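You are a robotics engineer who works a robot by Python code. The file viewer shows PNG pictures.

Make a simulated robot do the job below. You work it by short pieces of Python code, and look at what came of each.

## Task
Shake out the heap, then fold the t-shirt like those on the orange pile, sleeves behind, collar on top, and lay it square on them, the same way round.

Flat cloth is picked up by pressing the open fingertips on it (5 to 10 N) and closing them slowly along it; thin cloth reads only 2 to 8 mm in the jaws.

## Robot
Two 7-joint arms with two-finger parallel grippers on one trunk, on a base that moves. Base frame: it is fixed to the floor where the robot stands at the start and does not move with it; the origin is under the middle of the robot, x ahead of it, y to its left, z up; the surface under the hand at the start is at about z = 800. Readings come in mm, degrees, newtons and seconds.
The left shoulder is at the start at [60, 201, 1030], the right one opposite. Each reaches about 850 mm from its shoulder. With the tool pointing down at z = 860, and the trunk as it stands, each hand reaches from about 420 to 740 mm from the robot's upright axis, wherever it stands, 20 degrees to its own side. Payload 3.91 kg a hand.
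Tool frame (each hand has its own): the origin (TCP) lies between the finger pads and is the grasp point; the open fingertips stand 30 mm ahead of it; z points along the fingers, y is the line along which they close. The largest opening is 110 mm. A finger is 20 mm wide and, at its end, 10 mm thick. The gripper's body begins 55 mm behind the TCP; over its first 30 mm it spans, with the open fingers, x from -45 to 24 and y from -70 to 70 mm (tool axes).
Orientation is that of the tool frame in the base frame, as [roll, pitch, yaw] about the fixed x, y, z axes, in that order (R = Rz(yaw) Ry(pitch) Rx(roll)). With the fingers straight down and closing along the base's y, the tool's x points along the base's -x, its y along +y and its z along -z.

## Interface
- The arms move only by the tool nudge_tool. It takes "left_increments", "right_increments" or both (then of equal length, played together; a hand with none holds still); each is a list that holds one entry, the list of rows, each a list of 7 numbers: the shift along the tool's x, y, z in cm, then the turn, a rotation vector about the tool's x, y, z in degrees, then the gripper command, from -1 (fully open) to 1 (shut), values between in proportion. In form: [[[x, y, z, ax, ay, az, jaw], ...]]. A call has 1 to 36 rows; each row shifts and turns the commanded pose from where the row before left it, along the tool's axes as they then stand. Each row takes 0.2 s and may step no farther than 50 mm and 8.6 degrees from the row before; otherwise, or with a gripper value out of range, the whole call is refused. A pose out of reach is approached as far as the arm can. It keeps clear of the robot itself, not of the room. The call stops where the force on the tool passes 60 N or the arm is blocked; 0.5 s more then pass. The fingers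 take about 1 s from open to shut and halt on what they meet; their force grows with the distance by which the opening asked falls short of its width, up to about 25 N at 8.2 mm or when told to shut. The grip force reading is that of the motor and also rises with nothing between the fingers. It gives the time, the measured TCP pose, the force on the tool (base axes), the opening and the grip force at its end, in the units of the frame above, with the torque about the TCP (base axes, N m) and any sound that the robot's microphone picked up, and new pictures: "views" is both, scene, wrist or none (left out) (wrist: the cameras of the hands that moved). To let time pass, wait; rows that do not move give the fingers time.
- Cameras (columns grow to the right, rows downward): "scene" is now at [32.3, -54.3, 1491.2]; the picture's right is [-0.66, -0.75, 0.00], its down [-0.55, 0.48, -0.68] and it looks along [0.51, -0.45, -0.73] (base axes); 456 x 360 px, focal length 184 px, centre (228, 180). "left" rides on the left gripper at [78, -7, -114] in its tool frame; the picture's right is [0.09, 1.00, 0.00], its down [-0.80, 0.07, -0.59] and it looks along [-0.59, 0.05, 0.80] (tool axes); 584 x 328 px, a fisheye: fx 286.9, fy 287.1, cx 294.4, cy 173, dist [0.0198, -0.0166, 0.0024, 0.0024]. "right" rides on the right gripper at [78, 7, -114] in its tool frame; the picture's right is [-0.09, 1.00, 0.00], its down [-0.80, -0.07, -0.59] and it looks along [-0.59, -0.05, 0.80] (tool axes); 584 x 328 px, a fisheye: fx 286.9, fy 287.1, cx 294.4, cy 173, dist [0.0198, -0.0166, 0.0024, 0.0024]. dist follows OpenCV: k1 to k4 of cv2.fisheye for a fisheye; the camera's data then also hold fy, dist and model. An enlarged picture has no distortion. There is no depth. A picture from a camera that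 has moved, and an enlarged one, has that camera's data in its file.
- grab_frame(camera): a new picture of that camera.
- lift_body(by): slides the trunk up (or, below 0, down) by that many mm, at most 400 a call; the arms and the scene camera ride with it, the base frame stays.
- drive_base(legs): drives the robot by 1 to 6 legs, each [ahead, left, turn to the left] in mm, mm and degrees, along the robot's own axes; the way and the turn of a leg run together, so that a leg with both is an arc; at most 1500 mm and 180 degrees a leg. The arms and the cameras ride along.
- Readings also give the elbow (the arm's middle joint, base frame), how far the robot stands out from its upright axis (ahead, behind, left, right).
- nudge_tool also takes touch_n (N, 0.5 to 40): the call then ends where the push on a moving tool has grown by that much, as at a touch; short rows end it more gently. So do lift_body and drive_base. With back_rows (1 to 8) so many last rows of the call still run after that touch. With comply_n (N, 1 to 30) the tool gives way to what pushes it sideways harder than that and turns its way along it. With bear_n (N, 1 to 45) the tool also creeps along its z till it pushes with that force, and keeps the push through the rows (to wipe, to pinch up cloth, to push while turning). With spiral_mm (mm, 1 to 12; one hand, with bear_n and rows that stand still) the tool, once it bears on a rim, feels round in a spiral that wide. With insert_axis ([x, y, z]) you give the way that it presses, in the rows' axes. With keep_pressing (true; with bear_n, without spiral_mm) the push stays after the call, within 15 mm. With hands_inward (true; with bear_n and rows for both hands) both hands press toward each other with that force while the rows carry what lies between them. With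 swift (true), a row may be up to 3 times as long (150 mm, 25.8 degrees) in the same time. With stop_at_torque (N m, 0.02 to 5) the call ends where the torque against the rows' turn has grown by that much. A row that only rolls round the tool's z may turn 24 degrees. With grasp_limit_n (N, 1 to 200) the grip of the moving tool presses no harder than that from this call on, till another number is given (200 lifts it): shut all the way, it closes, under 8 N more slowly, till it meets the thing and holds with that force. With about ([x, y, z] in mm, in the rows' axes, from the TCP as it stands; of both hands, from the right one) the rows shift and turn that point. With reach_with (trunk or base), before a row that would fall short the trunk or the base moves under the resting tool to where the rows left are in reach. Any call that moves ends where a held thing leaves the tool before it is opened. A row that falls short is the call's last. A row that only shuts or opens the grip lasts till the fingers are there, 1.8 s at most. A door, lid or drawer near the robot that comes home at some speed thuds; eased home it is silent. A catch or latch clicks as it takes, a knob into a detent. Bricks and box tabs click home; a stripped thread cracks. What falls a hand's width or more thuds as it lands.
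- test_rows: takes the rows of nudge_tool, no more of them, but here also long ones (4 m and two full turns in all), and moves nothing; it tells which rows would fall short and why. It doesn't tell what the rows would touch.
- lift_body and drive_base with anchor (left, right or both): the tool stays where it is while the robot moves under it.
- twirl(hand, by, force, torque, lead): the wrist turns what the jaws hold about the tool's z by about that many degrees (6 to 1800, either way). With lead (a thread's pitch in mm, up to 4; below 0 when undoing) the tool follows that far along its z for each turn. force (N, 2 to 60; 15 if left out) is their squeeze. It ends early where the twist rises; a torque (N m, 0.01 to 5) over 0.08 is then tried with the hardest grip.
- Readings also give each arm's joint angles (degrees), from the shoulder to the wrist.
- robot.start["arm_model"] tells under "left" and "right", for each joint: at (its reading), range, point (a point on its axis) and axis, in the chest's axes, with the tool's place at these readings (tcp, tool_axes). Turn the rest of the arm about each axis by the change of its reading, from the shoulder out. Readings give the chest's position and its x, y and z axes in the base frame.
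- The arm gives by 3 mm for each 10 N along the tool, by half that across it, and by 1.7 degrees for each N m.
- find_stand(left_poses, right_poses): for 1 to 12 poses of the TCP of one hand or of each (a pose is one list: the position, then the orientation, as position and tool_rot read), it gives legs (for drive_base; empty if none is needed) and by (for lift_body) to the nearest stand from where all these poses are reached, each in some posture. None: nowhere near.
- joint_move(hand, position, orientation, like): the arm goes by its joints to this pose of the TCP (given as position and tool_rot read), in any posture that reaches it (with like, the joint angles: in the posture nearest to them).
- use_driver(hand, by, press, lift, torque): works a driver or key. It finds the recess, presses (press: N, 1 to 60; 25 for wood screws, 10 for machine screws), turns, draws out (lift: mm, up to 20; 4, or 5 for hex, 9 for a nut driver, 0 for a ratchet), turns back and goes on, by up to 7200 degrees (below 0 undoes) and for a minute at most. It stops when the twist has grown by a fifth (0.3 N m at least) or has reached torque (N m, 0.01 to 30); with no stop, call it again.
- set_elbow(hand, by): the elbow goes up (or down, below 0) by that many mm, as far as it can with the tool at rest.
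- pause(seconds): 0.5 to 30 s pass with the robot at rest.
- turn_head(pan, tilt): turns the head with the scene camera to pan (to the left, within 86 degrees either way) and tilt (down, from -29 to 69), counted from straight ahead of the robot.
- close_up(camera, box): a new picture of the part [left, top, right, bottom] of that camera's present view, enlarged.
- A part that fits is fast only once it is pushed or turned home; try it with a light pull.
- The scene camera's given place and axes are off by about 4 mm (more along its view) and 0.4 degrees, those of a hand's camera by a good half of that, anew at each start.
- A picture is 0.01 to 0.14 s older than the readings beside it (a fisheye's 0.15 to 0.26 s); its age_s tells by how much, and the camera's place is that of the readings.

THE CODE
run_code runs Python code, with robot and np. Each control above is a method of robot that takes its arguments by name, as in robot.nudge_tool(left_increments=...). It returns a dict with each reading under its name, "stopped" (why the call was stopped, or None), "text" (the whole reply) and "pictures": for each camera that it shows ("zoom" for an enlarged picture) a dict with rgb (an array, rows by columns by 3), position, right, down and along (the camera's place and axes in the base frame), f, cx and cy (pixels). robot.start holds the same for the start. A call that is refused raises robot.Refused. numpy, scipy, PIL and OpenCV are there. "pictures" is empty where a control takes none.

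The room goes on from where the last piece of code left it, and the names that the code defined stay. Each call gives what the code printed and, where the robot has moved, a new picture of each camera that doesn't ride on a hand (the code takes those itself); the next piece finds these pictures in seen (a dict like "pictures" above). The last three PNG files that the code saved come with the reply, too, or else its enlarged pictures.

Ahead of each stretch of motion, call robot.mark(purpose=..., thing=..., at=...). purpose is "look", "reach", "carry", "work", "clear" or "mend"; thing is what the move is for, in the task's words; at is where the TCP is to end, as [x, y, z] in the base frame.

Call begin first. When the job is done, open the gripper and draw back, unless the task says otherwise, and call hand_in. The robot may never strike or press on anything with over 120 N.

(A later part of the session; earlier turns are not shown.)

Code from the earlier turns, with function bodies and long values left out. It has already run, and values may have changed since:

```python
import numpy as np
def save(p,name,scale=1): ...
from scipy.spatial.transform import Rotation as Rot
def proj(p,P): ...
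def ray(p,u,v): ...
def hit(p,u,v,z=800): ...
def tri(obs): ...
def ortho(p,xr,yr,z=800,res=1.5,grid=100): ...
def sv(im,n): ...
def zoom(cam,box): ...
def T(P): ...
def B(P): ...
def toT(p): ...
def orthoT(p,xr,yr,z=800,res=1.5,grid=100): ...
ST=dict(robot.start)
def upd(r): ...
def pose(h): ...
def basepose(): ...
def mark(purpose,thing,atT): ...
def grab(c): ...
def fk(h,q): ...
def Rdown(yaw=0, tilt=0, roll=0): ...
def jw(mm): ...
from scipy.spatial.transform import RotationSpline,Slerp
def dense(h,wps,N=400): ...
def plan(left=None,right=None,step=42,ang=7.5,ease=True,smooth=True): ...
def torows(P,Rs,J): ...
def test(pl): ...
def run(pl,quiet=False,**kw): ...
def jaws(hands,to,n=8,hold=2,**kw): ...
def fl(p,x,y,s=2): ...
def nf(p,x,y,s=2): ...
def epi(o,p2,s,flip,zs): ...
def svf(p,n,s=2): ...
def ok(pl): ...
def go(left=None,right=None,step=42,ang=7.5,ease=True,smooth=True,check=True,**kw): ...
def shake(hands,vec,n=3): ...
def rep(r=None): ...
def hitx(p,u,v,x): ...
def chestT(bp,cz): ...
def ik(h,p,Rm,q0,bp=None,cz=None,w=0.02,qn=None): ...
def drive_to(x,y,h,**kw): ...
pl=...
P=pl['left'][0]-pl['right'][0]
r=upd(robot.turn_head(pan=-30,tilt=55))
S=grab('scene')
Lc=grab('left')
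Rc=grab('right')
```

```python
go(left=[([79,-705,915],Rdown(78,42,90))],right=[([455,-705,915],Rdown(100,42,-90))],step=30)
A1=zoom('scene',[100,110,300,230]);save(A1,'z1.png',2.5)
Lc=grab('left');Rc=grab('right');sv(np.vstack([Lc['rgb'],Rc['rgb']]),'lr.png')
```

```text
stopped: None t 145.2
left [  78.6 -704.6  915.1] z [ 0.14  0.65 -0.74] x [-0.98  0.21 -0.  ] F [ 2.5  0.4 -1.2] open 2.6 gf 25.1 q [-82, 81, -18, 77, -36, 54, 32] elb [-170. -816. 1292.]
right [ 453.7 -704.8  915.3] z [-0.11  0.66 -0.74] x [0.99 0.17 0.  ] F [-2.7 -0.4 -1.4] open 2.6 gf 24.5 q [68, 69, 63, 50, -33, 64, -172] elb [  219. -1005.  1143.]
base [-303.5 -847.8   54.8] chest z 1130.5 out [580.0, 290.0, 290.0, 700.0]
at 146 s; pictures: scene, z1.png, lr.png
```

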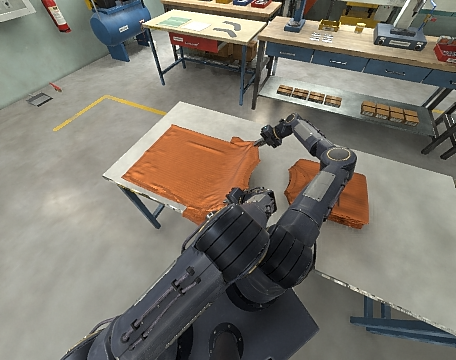

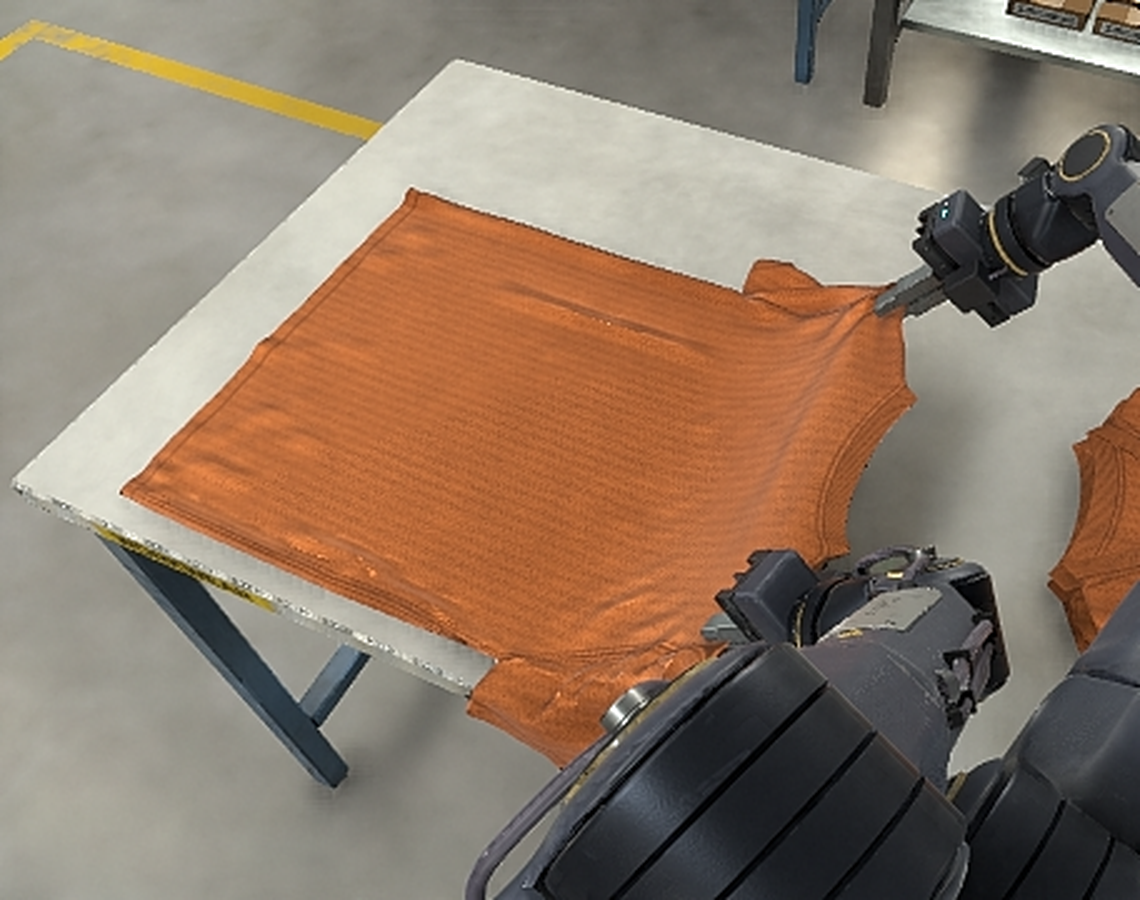

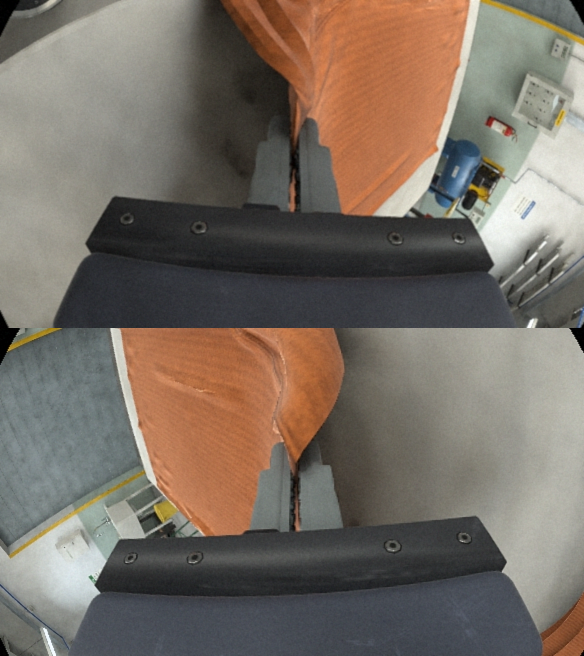

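```python
go(left=[([80,-720,838],Rdown(78,42,90))],right=[([452,-720,838],Rdown(97,42,-90))],step=20)
mark('clear','t-shirt',[452,-780,940])
jaws(['left','right'],jw(18),n=2,hold=1)
go(left=[([75,-750,865],None,jw(30)),([70,-770,960],Rdown(70,30,90),jw(50))],right=[([455,-750,865],None,jw(30)),([440,-770,960],Rdown(85,30,-90),jw(50))],step=30)
A1=zoom('scene',[100,110,300,230]);save(A1,'z1.png',2.5)
```

```text
stopped: None t 147.3
left [  80.2 -720.2  838.3] z [ 0.14  0.65 -0.74] x [-0.98  0.21  0.  ] F [ 1.8 -0.2 -0.8] open 2.6 gf 25.5 q [-77, 91, -9, 70, -47, 56, 42] elb [-137. -801. 1237.]
right [ 451.8 -720.   837.6] z [-0.08  0.66 -0.75] x [ 0.99  0.12 -0.  ] F [-2.  -0.6 -1.2] open 2.6 gf 25.2 q [72, 79, 69, 49, -44, 61, -172] elb [  213. -1014.  1081.]
base [-303.5 -847.8   54.8] chest z 1130.3 out [570.0, 290.0, 290.0, 700.0]
stopped: None t 154.2
left [  79.7 -719.7  838.1] z [ 0.14  0.65 -0.74] x [-0.98  0.21  0.  ] F [ 0.5  0.1 -1.2] open 18.2 gf 0.1 q [-77, 91, -9, 70, -47, 56, 42] elb [-137. -801. 1237.]
right [ 451.2 -720.2  839. ] z [-0.09  0.66 -0.74] x [ 0.99  0.12 -0.01] F [-0.8 -0.4 -1.3] open 18.2 gf 0.0 q [72, 79, 70, 49, -43, 62, -172] elb [  213. -1015.  1081.]
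base [-303.5 -847.8   54.8] chest z 1130.3 out [580.0, 290.0, 290.0, 700.0]
NOT OK left hand would fall short: row 2, 3, 4, 5 (row 2: the arm would meet the robot's body; short by 28.0 mm and 0.0 degrees; another posture of the arm reaches the last pose; with reach_with the robot looks for a place from which the rows are in reach)
Traceback (most recent call last):
  File "code52", line 5, in <module>
    go(left=[([75,-750,865],None,jw(30)),([70,-770,960],Rdown(70,30,90),jw(50))],right=[([455,-750,865],None,jw(30)),([440,-770,960],Rdown(85,30,-90),jw(50))],step=30)
    ~~^^^^^^^^^^^^^^^^^^^^^^^^^^^^^^^^^^^^^^^^^^^^^^^^^^^^^^^^^^^^^^^^^^^^^^^^^^^^^^^^^^^^^^^^^^^^^^^^^^^^^^^^^^^^^^^^^^^^^^^^^^^^^^^^^^^^^^^^^^^^^^^^^^^^^^^^^^^^^^^^^
  File "code18", line 12, in go
    if check and not ok(pl): raise RuntimeError('plan short')
                             ^^^^^^^^^^^^^^^^^^^^^^^^^^^^^^^^
RuntimeError: plan short
at 154 s; pictures: scene
```

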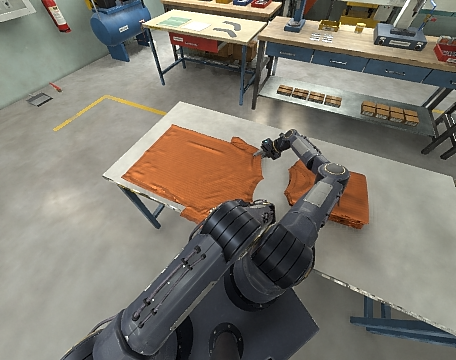

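```python
for a,b in[(([80,-728,865],Rdown(72,30,90),jw(34)),([85,-715,960],Rdown(50,15,90),jw(50))),(([80,-722,865],Rdown(70,25,90),jw(34)),([90,-690,960],Rdown(45,15,90),jw(50)))]:
    pl=plan(left=[a,b],right=[([455,-745,865],None,jw(30)),([440,-760,960],Rdown(80,30,-90),jw(50))],step=30)
    print(ok(pl))
```

```text
True
True
at 154 s; pictures: scene
```

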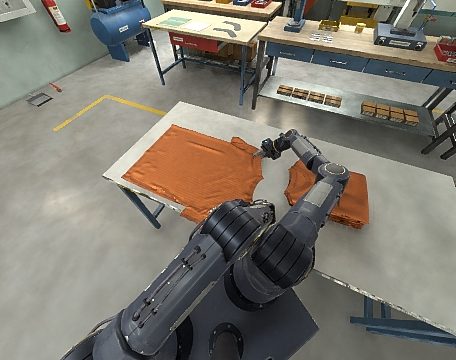

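```python
go(left=[([80,-728,865],Rdown(72,30,90),jw(34)),([85,-715,960],Rdown(50,15,90),jw(50))],right=[([455,-745,865],None,jw(30)),([440,-760,960],Rdown(80,30,-90),jw(50))],step=30)
A1=zoom('scene',[100,110,300,230]);save(A1,'z1.png',2.5)
Lc=grab('left');Rc=grab('right');sv(np.vstack([Lc['rgb'],Rc['rgb']]),'lr.png')
sv(orthoT(A1,(-150,750),(-900,50),z=803,res=1,grid=100),'o1.png')
```

```text
stopped: None t 156.3
left [  85.3 -715.3  960.3] z [ 0.17  0.2  -0.97] x [-0.76  0.64 -0.  ] F [-0.1 -0.2 -0.8] open 48.9 gf 0.1 q [-55, 66, 11, 82, -44, 51, -3] elb [-178. -649. 1347.]
right [ 439.2 -759.4  959.9] z [ 0.09  0.49 -0.87] x [ 0.98 -0.18  0.01] F [-0.5  0.  -0.8] open 51.2 gf 0.1 q [78, 56, 65, 72, -46, 54, -139] elb [  188. -1057.  1216.]
base [-303.5 -847.8   54.8] chest z 1130.0 out [550.0, 290.0, 300.0, 680.0]
at 156 s; pictures: scene, z1.png, lr.png, o1.png
```

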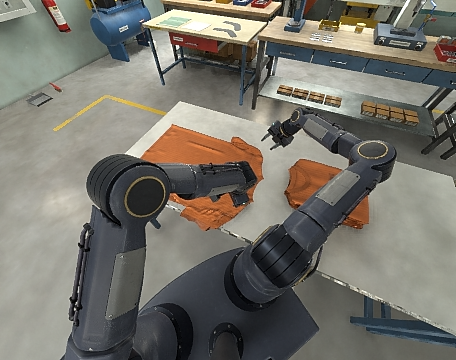

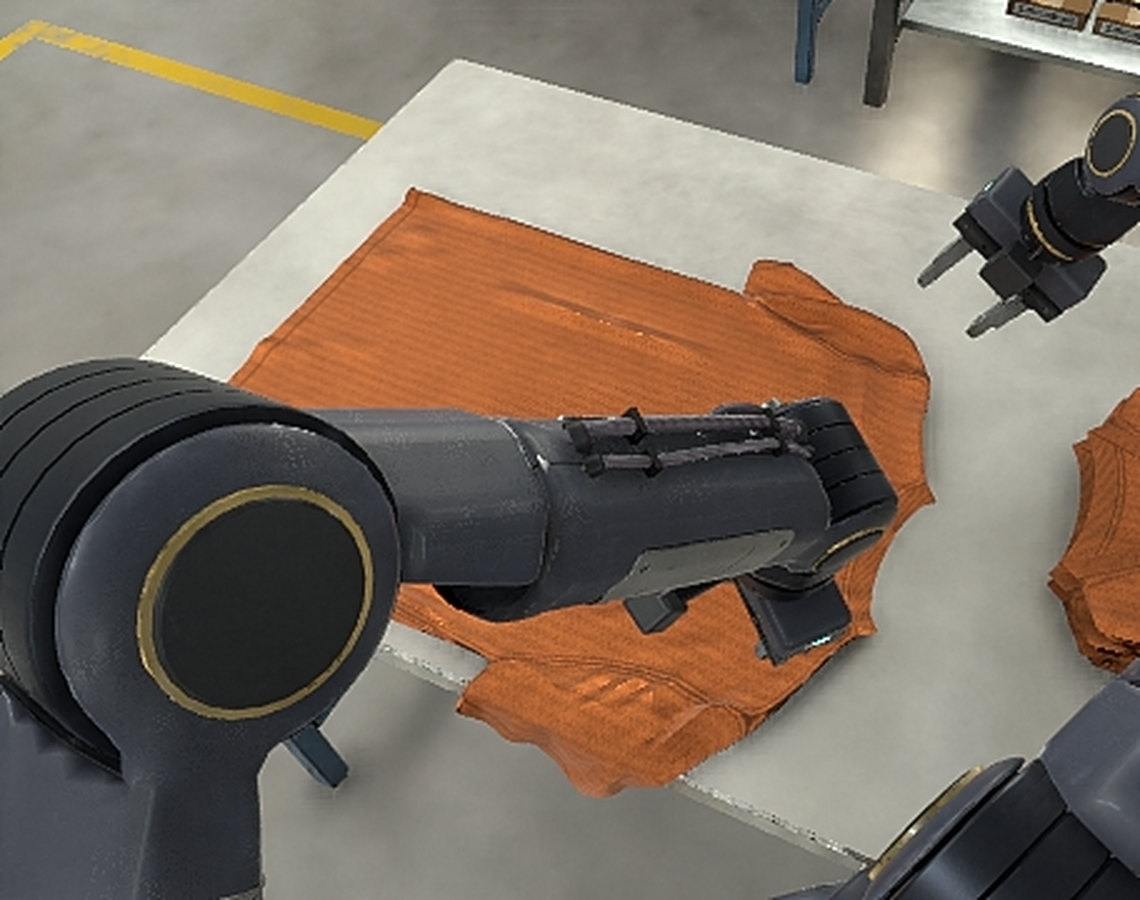

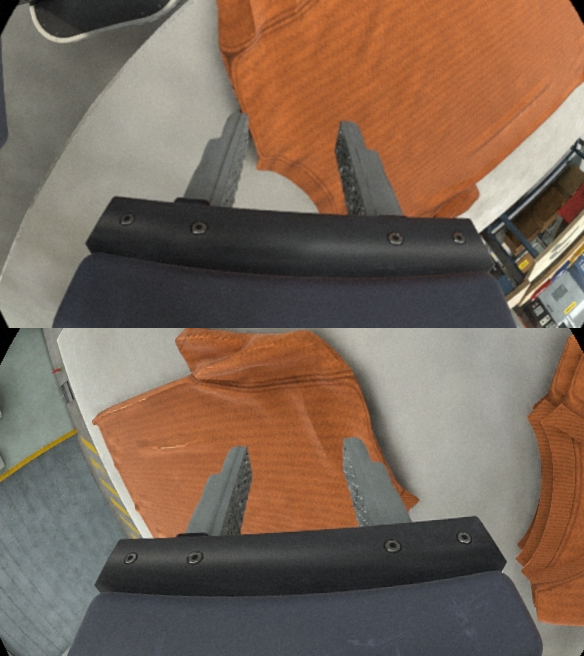

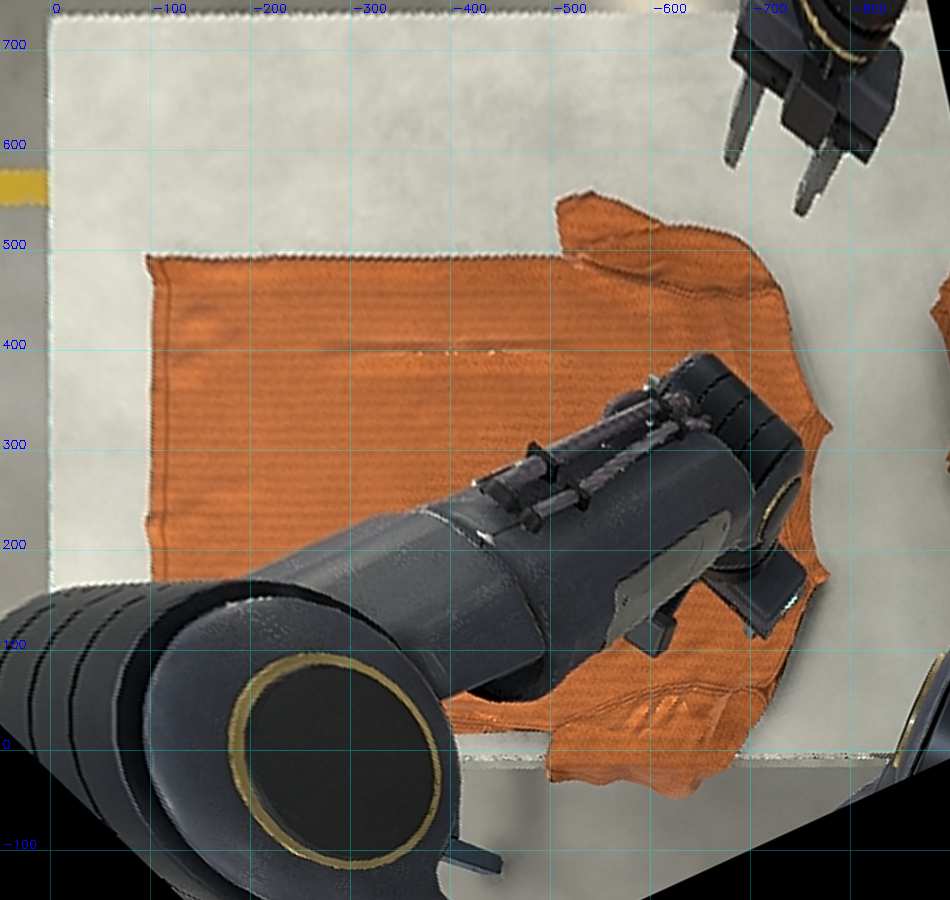

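```python
sv(orthoT(Rc,(200,700),(-950,-50),z=804,res=0.8,grid=50),'o1.png')
A3=zoom('right',[160,0,380,120]);save(A3,'z3.png',2)
save(Lc,'l.png',2)
print(T(hit(Lc,35,35,300)),T(hit(Lc,100,40,300)),T(hit(Lc,160,12,300)))
```

```text
[ -283.05200917 -1116.48785392   300.        ] [-109.60515088 -995.4704906   300.        ] [ -39.62111764 -832.30482399  300.        ]
at 156 s; pictures: o1.png, z3.png, l.png
```

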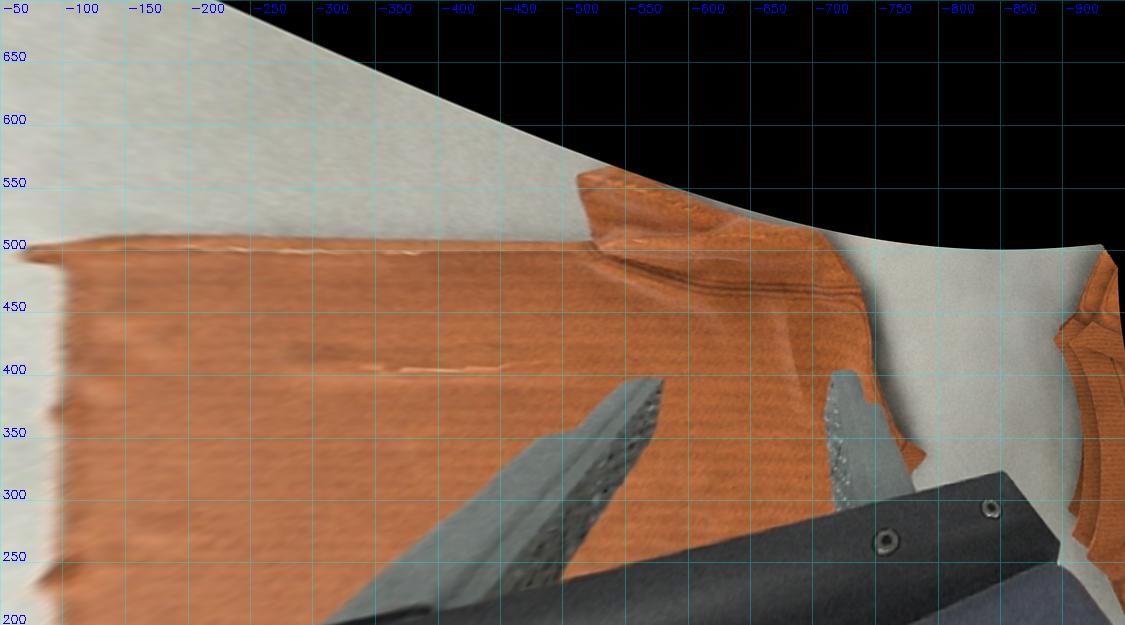

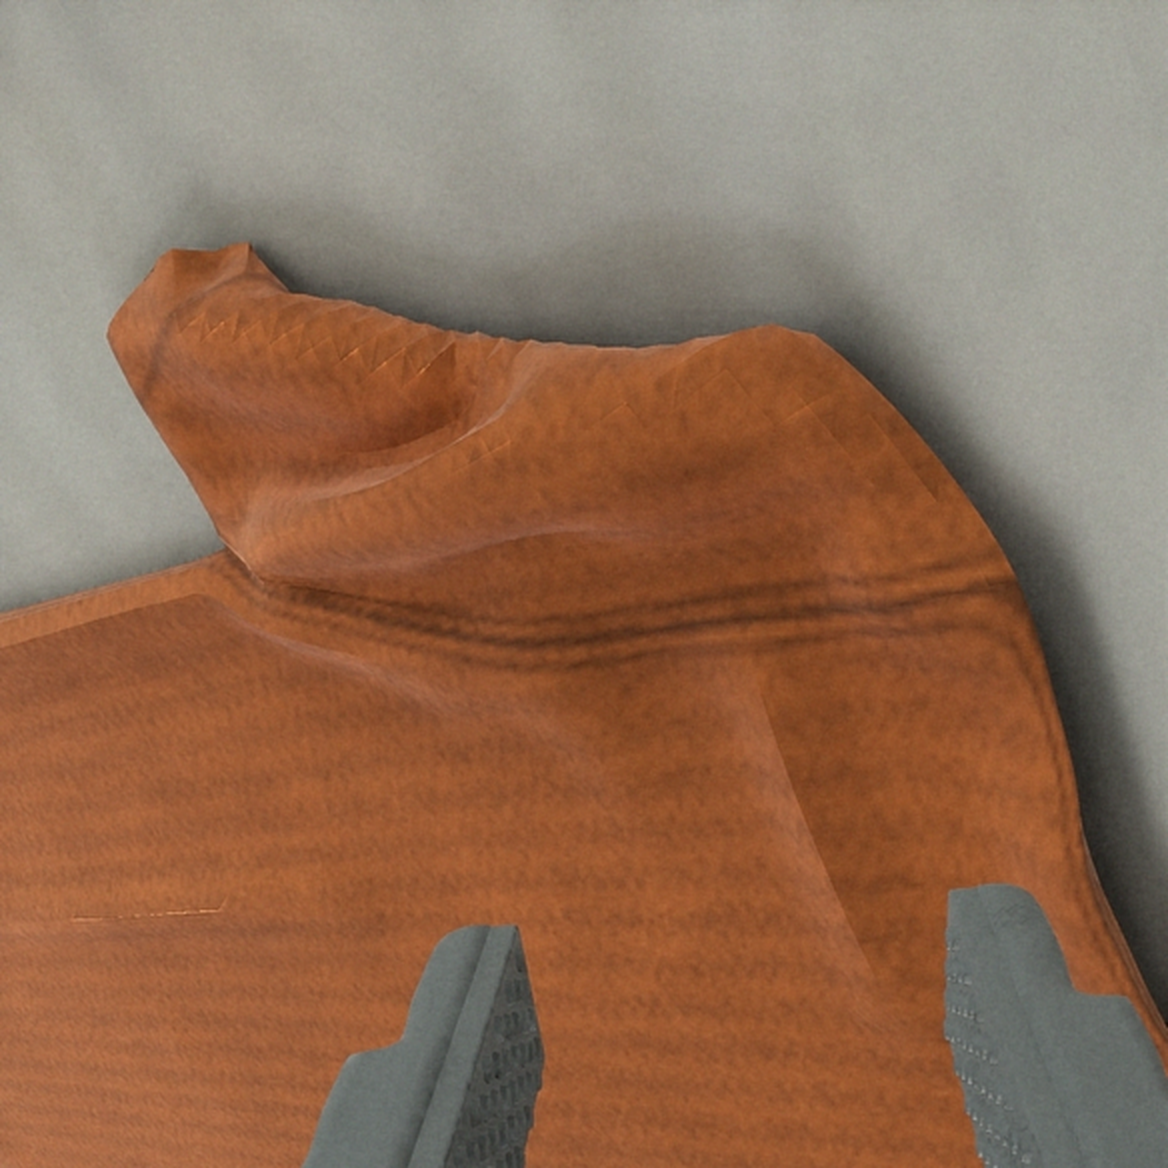

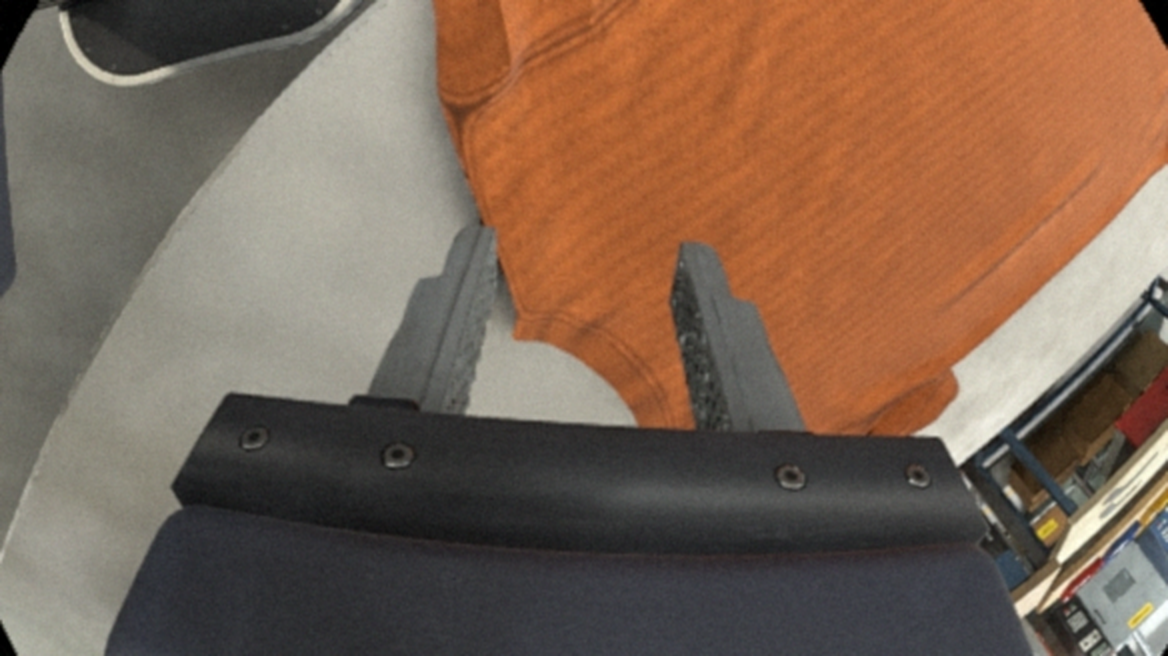

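```python
mark('reach','t-shirt near side (hem corner and sleeve)',[20,-640,960])
drive_to(-370,-400,0)
r=upd(robot.turn_head(pan=0,tilt=58))
pl=plan(left=[([50,-300,990],Rdown(20,5,20),jw(50)),([60,-130,980],Rdown(0,0,0),jw(50))],right=[([130,-800,990],Rdown(15,15,-45),jw(50)),([60,-680,980],Rdown(0,0,0),jw(50))])
print(ok(pl))
```

```text
stopped: None t 159.5
left [ -38.5 -639.3  960.2] z [ 0.26 -0.02 -0.97] x [0.09 1.   0.  ] F [ 0.2 -0.2 -0.5] open 48.9 gf 0.0 q [-55, 66, 11, 82, -44, 51, -3] elb [-136. -387. 1347.]
right [ 129.8 -953.8  960.1] z [ 0.45  0.21 -0.87] x [ 0.42 -0.91  0.01] F [-0.1  0.4 -0.6] open 51.2 gf 0.1 q [78, 56, 65, 72, -46, 54, -139] elb [-258. -921. 1216.]
base [-369.6 -397.1   -0.4] chest z 1130.0 out [550.0, 290.0, 300.0, 680.0]
True
at 161 s; pictures: scene
```

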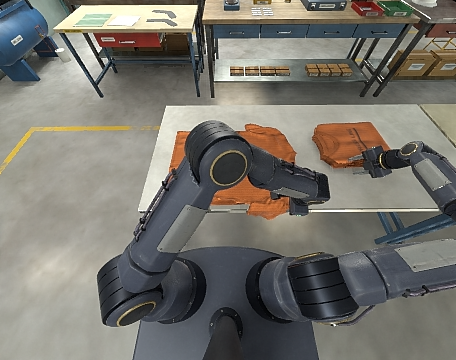

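```python
go(left=[([40,-380,985],Rdown(0,5,90),jw(44)),([48,-120,930],Rdown(0,0,90),jw(44))],right=[([80,-830,965],Rdown(10,15,-90),jw(44)),([10,-690,930],Rdown(0,0,-90),jw(44))])
S=grab('scene');A1=zoom('scene',[150,105,310,235]);save(A1,'z1.png',2.5)
Lc=grab('left');Rc=grab('right')
sv(orthoT(Lc,(-100,300),(-600,-20),z=803,res=0.6,grid=50),'o1.png');save(Rc,'r.png',2)
```

```text
stopped: None t 164.8
left [  47.5 -118.6  929.8] z [ 0. -0. -1.] x [ 0.  1. -0.] F [-0.4 -0.1 -0.3] open 45.8 gf 0.1 q [17, 33, 6, 112, -39, 38, -70] elb [-136.  -50. 1380.]
right [   9.7 -689.7  929.4] z [-0. -0. -1.] x [ 0. -1. -0.] F [ 0.1  0.1 -0.1] open 45.0 gf 0.1 q [47, 35, 41, 118, -62, 49, -54] elb [-182. -828. 1340.]
base [-369.7 -397.3   -0.4] chest z 1129.8 out [480.0, 290.0, 420.0, 510.0]
at 165 s; pictures: scene, z1.png, o1.png, r.png
```

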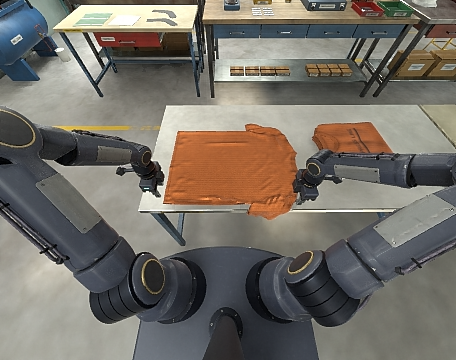

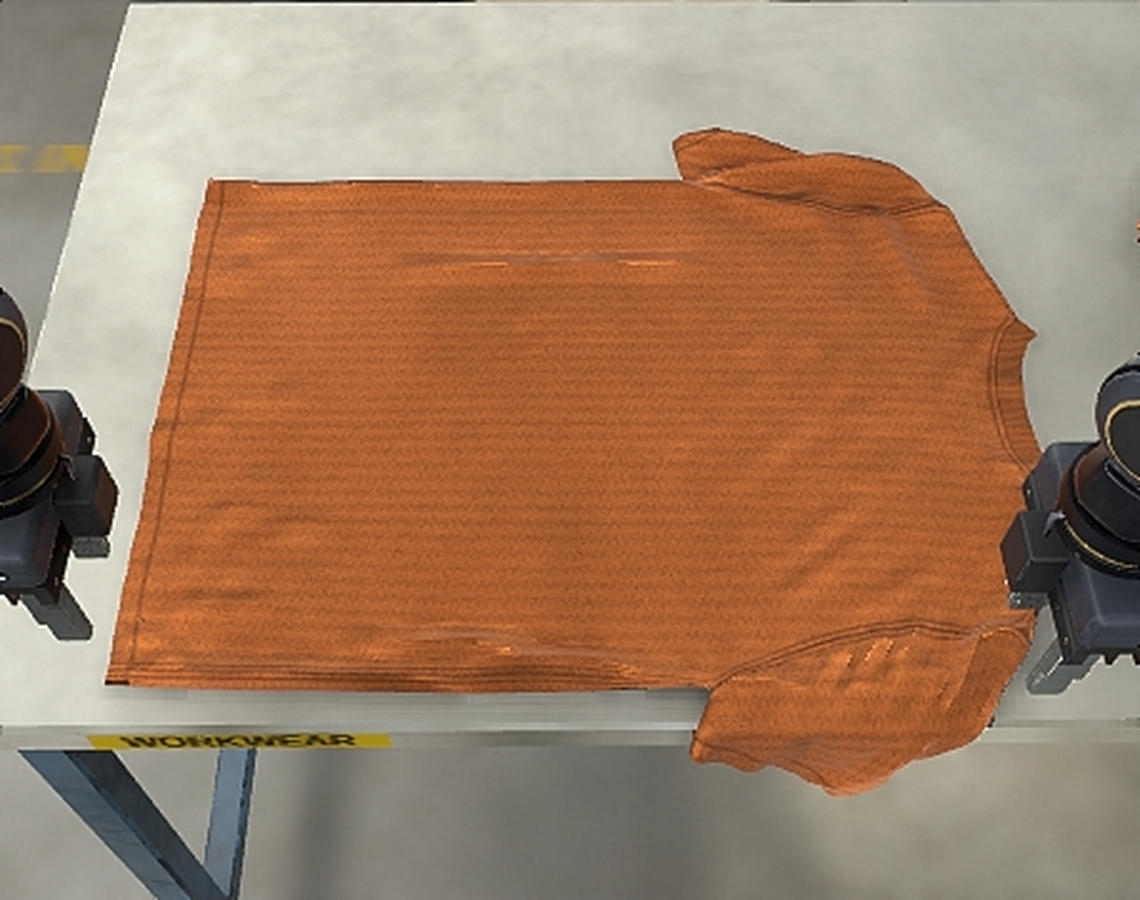

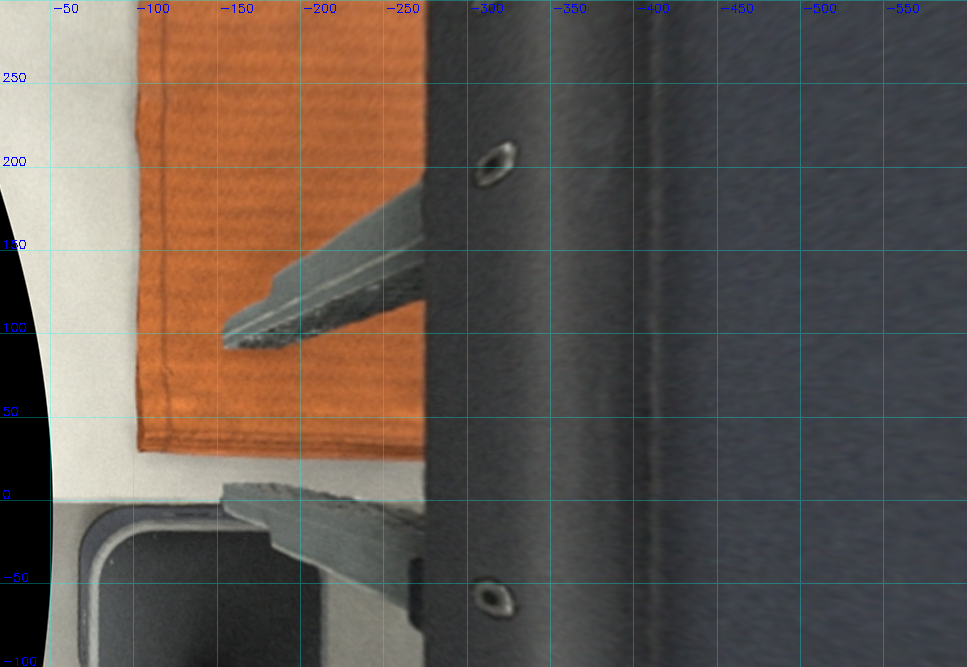

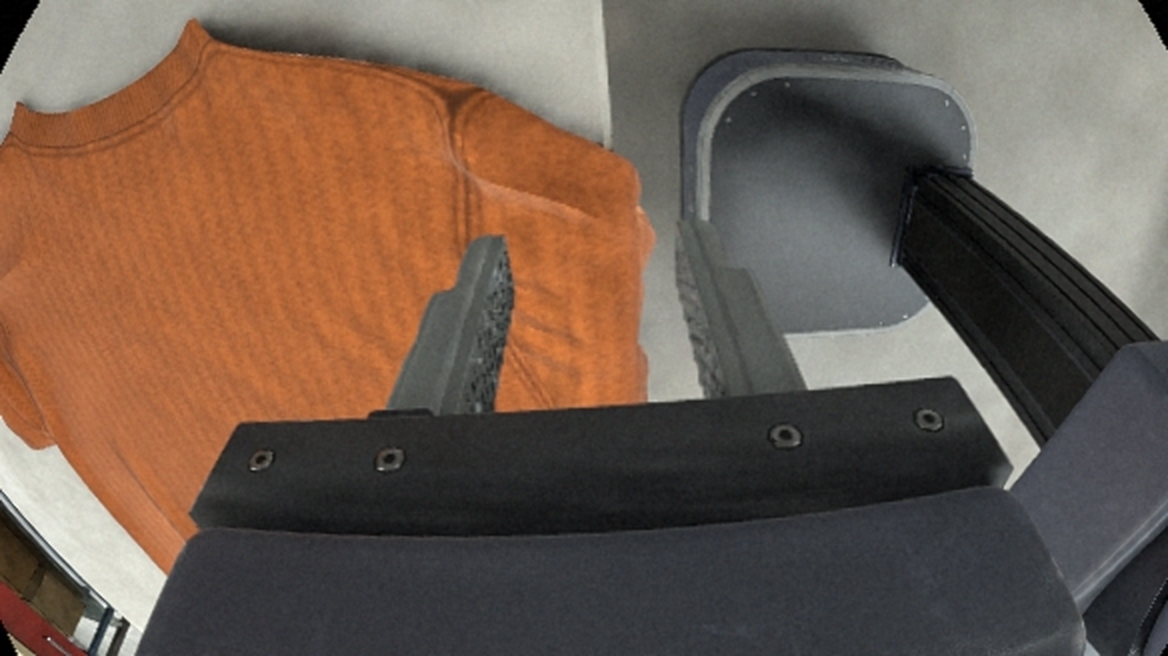

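```python
A2=zoom('scene',[240,190,300,230]);save(A2,'z2.png',2.5)
A3=zoom('right',[250,40,370,205]);save(A3,'z3.png',2)
sv(orthoT(A1,(-100,650),(-850,-50),z=803,res=0.8,grid=50),'o1.png')
for u,v in[(1125,345),(1045,440),(1165,342)]:
    q=toT(Rc);print(q['position'].round(),ray(q,u/2,v/2).round(3))
```

```text
[   3. -767. 1044.] [-0.766  0.424 -0.483]
[   3. -767. 1044.] [-0.658  0.589 -0.47 ]
[   3. -767. 1044.] [-0.808  0.391 -0.44 ]
at 165 s; pictures: z2.png, z3.png, o1.png
```

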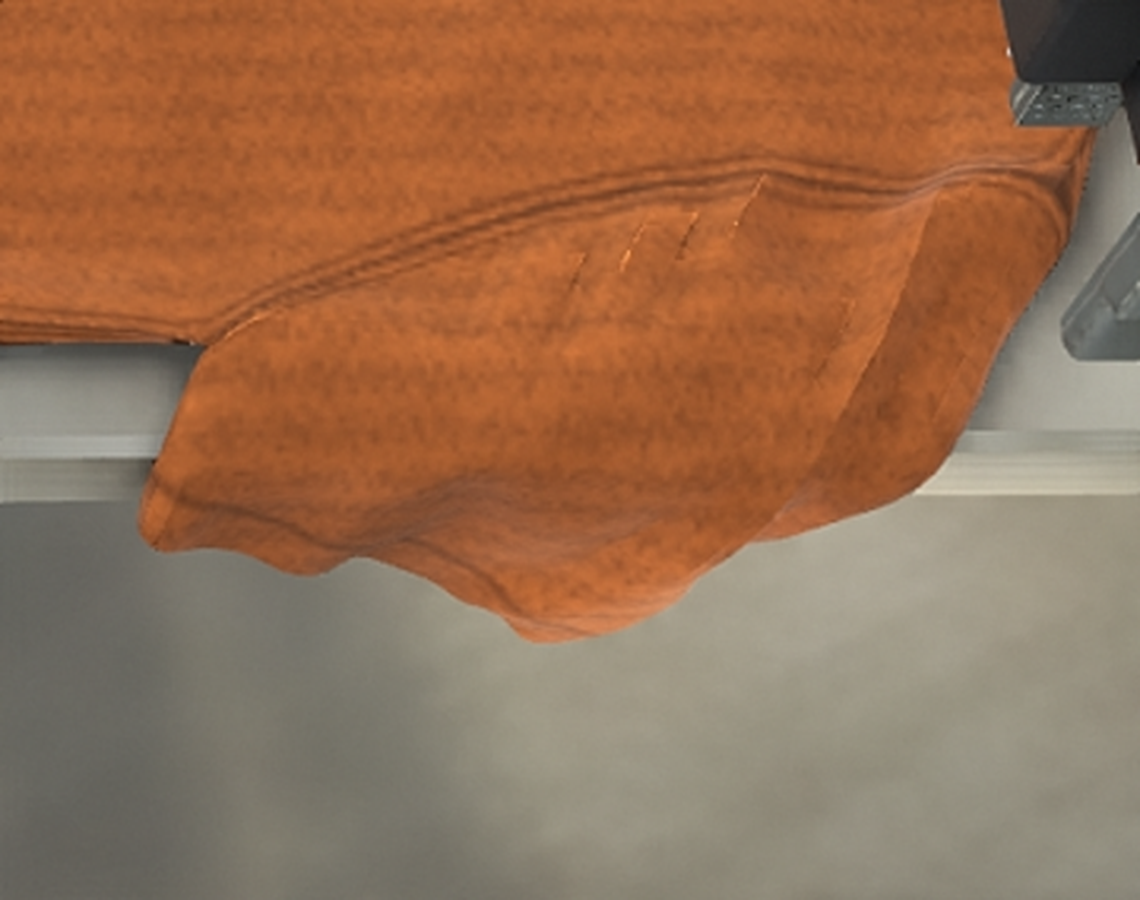

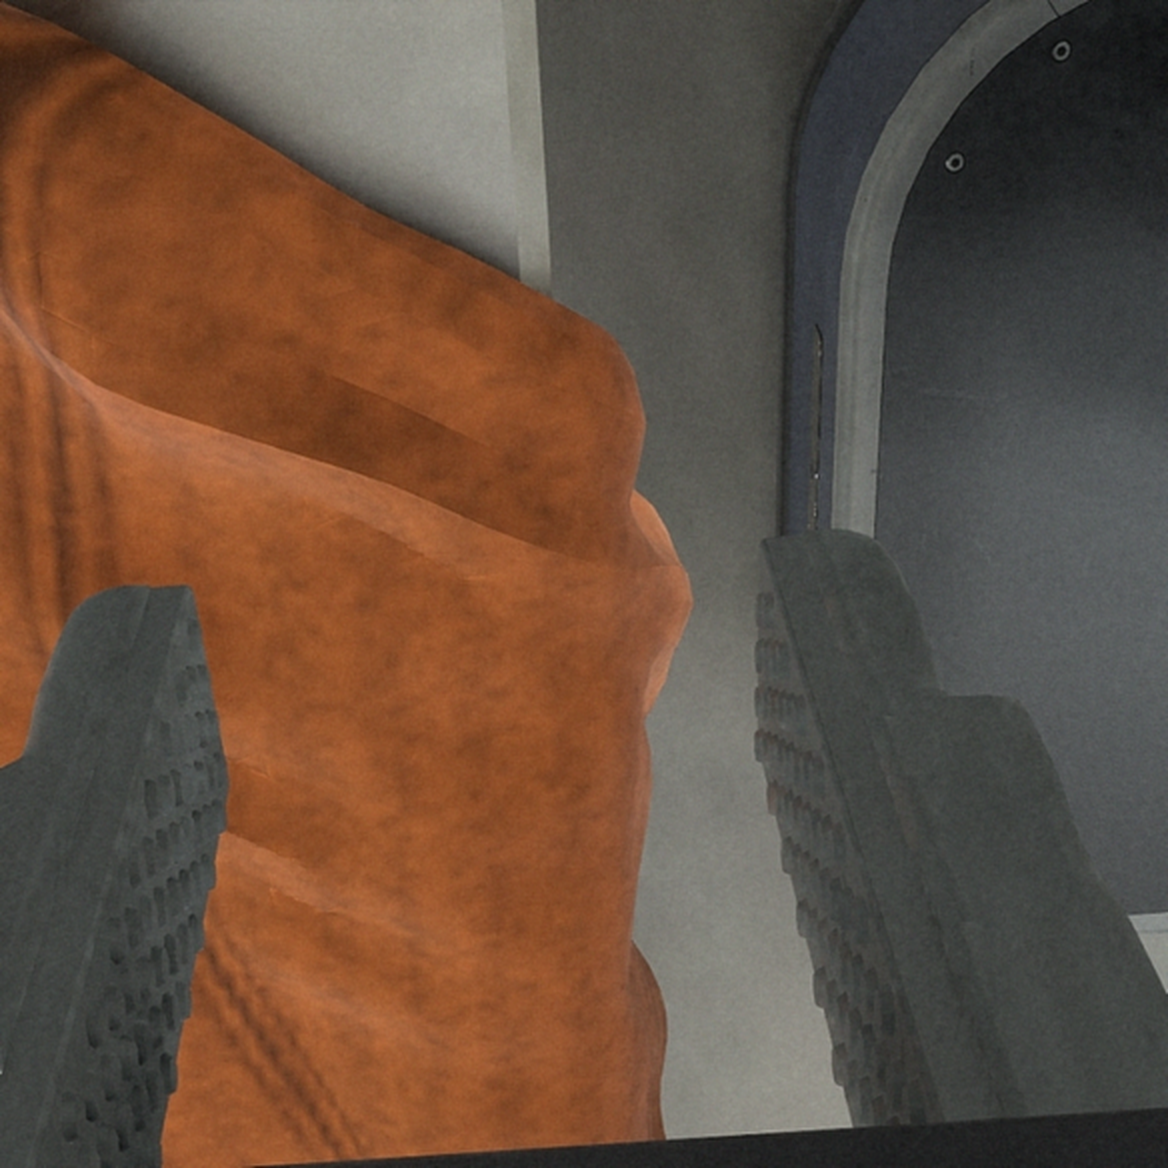

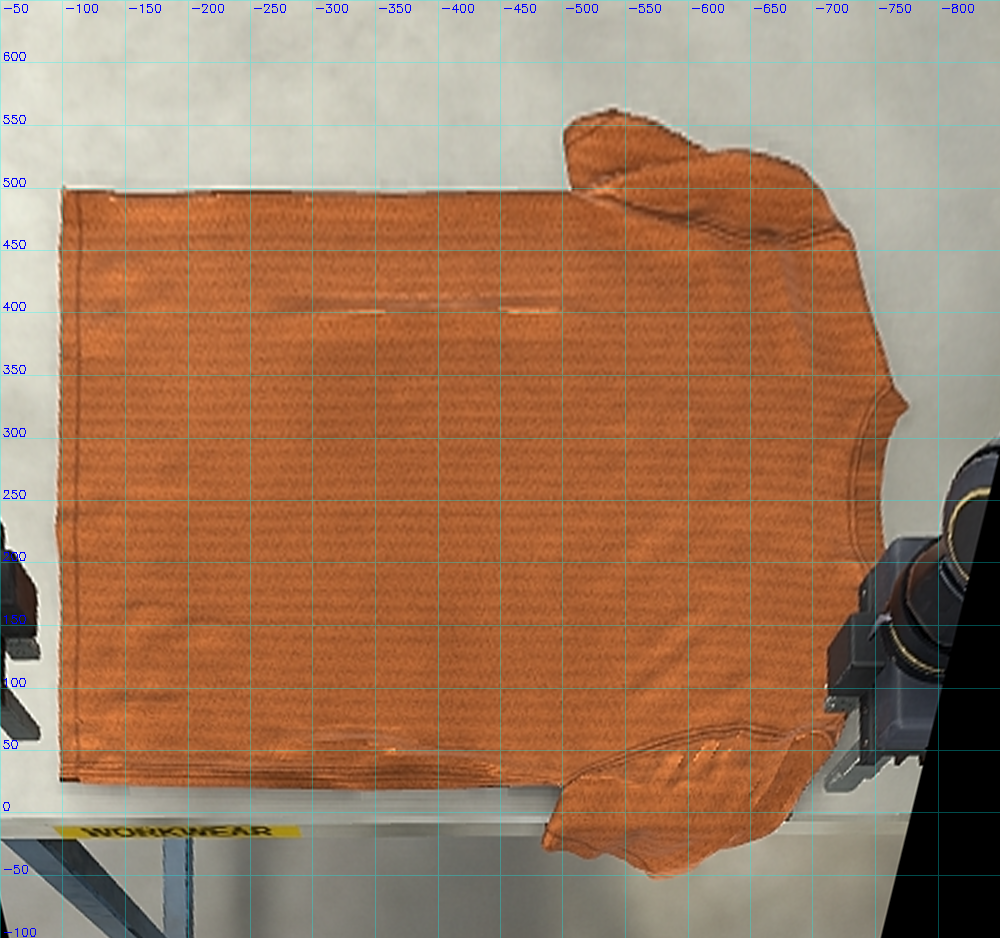

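```python
def testlong(**hw):
    kw={}
    for h,w in hw.items():
        P,Rs,J=dense(h,w);kw[h+'_increments']=[torows(P,Rs.as_matrix(),J)]
    return robot.test_rows(**kw)['text'][:600]
def simq(h,wps,bp=None,cz=None,q0=None,n=4):
    P,Rs,J=dense(h,wps);q=np.array(ST[h+'_joint angles'] if q0 is None else q0,float)
    for i in range(1,len(P)):
        sl=Slerp([0,1],Rs[i-1:i+1])
        for t in np.linspace(0,1,n+1)[1:]:
            q,e,pts=ik(h,P[i-1]+(P[i]-P[i-1])*t,sl(t).as_matrix(),q,bp,cz,w=0.05)
        print(' ',i,P[i].round(),q.round().astype(int).tolist(),round(e,1),'elb',pts[3].round())
for r0 in(0,-180):
    w=[([-110,-740,890],Rdown(25,40,(-90+r0)/2)),([-95,-710,745],Rdown(50,75,r0)),([-35,-622,720],Rdown(50,75,r0)),
       ([-100,-625,800],Rdown(60,72,r0+60)),([20,-625,980],Rdown(65,60,r0+130)),([200,-620,960],Rdown(65,45,r0+190)),([335,-615,840],Rdown(65,35,r0+215))]
    print(r0,testlong(right=w));simq('right',w)
```

```text
0 every row is in reach
  1 [-110. -740.  890.] [88, 31, 22, 139, -87, -22, -58] 0.1 elb [-308. -862. 1342.]
  2 [ -95. -710.  745.] [78, 75, 2, 96, -127, -63, -5] 0.0 elb [-246. -928. 1102.]
  3 [ -35. -622.  720.] [72, 85, 10, 98, -117, -49, -12] 0.0 elb [-211. -910. 1049.]
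  4 [-100. -625.  800.] [63, 68, -4, 115, -117, -57, 43] 0.0 elb [-175. -906. 1154.]
  5 [  20. -625.  980.] [29, 31, -9, 121, -117, -55, 153] 0.1 elb [-163. -778. 1375.]
  6 [ 200. -620.  960.] [50, 59, 54, 86, -27, 42, 121] 0.0 elb [-128. -868. 1217.]
  7 [ 335. -615.  840.] [25, 85, 40, 34, -28, 57, 138] 0.1 elb [  -8. -744. 1112.]
-180 every row is in reach
  1 [-110. -740.  890.] [114, 44, 53, 139, -157, 0, -83] 0.1 elb [-411. -881. 1286.]
  2 [ -95. -710.  745.] [101, 82, 30, 96, -162, -48, -160] 0.0 elb [-376. -923. 1063.]
  3 [ -35. -622.  720.] [94, 94, 33, 98, -160, -32, -163] 0.0 elb [-337. -907.  995.]
  4 [-100. -625.  800.] [85, 71, 19, 115, -143, -40, -118] 0.0 elb [-288. -935. 1127.]
  5 [  20. -625.  980.] [49, 31, 16, 121, -128, -45, -19] 0.1 elb [-200. -823. 1356.]
  6 [ 200. -620.  960.] [14, 46, -7, 86, -135, -47, 72] 0.1 elb [ -76. -734. 1331.]
  7 [ 335. -615.  840.] [9, 82, -20, 34, -139, -59, 117] 0.1 elb [  18. -666. 1159.]
at 165 s; pictures: scene
```

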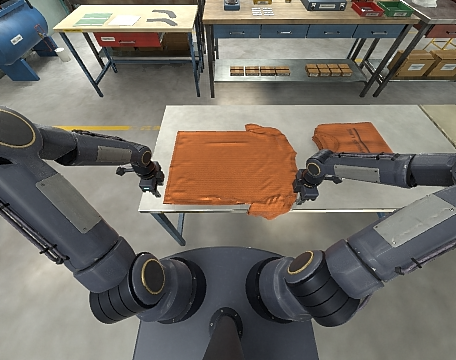

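```python
mark('reach','t-shirt near sleeve cuff and hem corner',[-35,-622,720])
go(left=[([50,-122,890],Rdown(0,0,90),jw(32)),([51,-122,850],Rdown(0,0,90),jw(32))],right=[([-105,-735,890],Rdown(25,40,-45),jw(50)),([-95,-705,740],Rdown(50,75,0),jw(50))],ang=8.2)
Rc=grab('right');svf(Rc,'r.png');A3=zoom('right',[190,0,400,205]);svf(A3,'z3.png');A2=zoom('scene',[235,190,305,240]);save(A2,'z2.png',2.5)
```

```text
stopped: None t 167.9
left [  50.6 -122.5  850.2] z [-0. -0. -1.] x [ 0.  1. -0.] F [-0.3  0.3 -0.1] open 32.8 gf 0.1 q [15, 45, 0, 109, -46, 28, -64] elb [ -80.  -56. 1332.]
right [ -94.4 -705.3  740.3] z [ 0.62  0.74 -0.26] x [-0.17 -0.2  -0.97] F [-1.9  0.9 -2.3] open 50.2 gf 0.0 q [83, 76, 9, 96, -133, -58, -2] elb [-276. -933. 1092.]
base [-369.7 -397.3   -0.4] chest z 1129.2 out [480.0, 290.0, 410.0, 600.0]
at 168 s; pictures: scene, r.png, z3.png, z2.png
```

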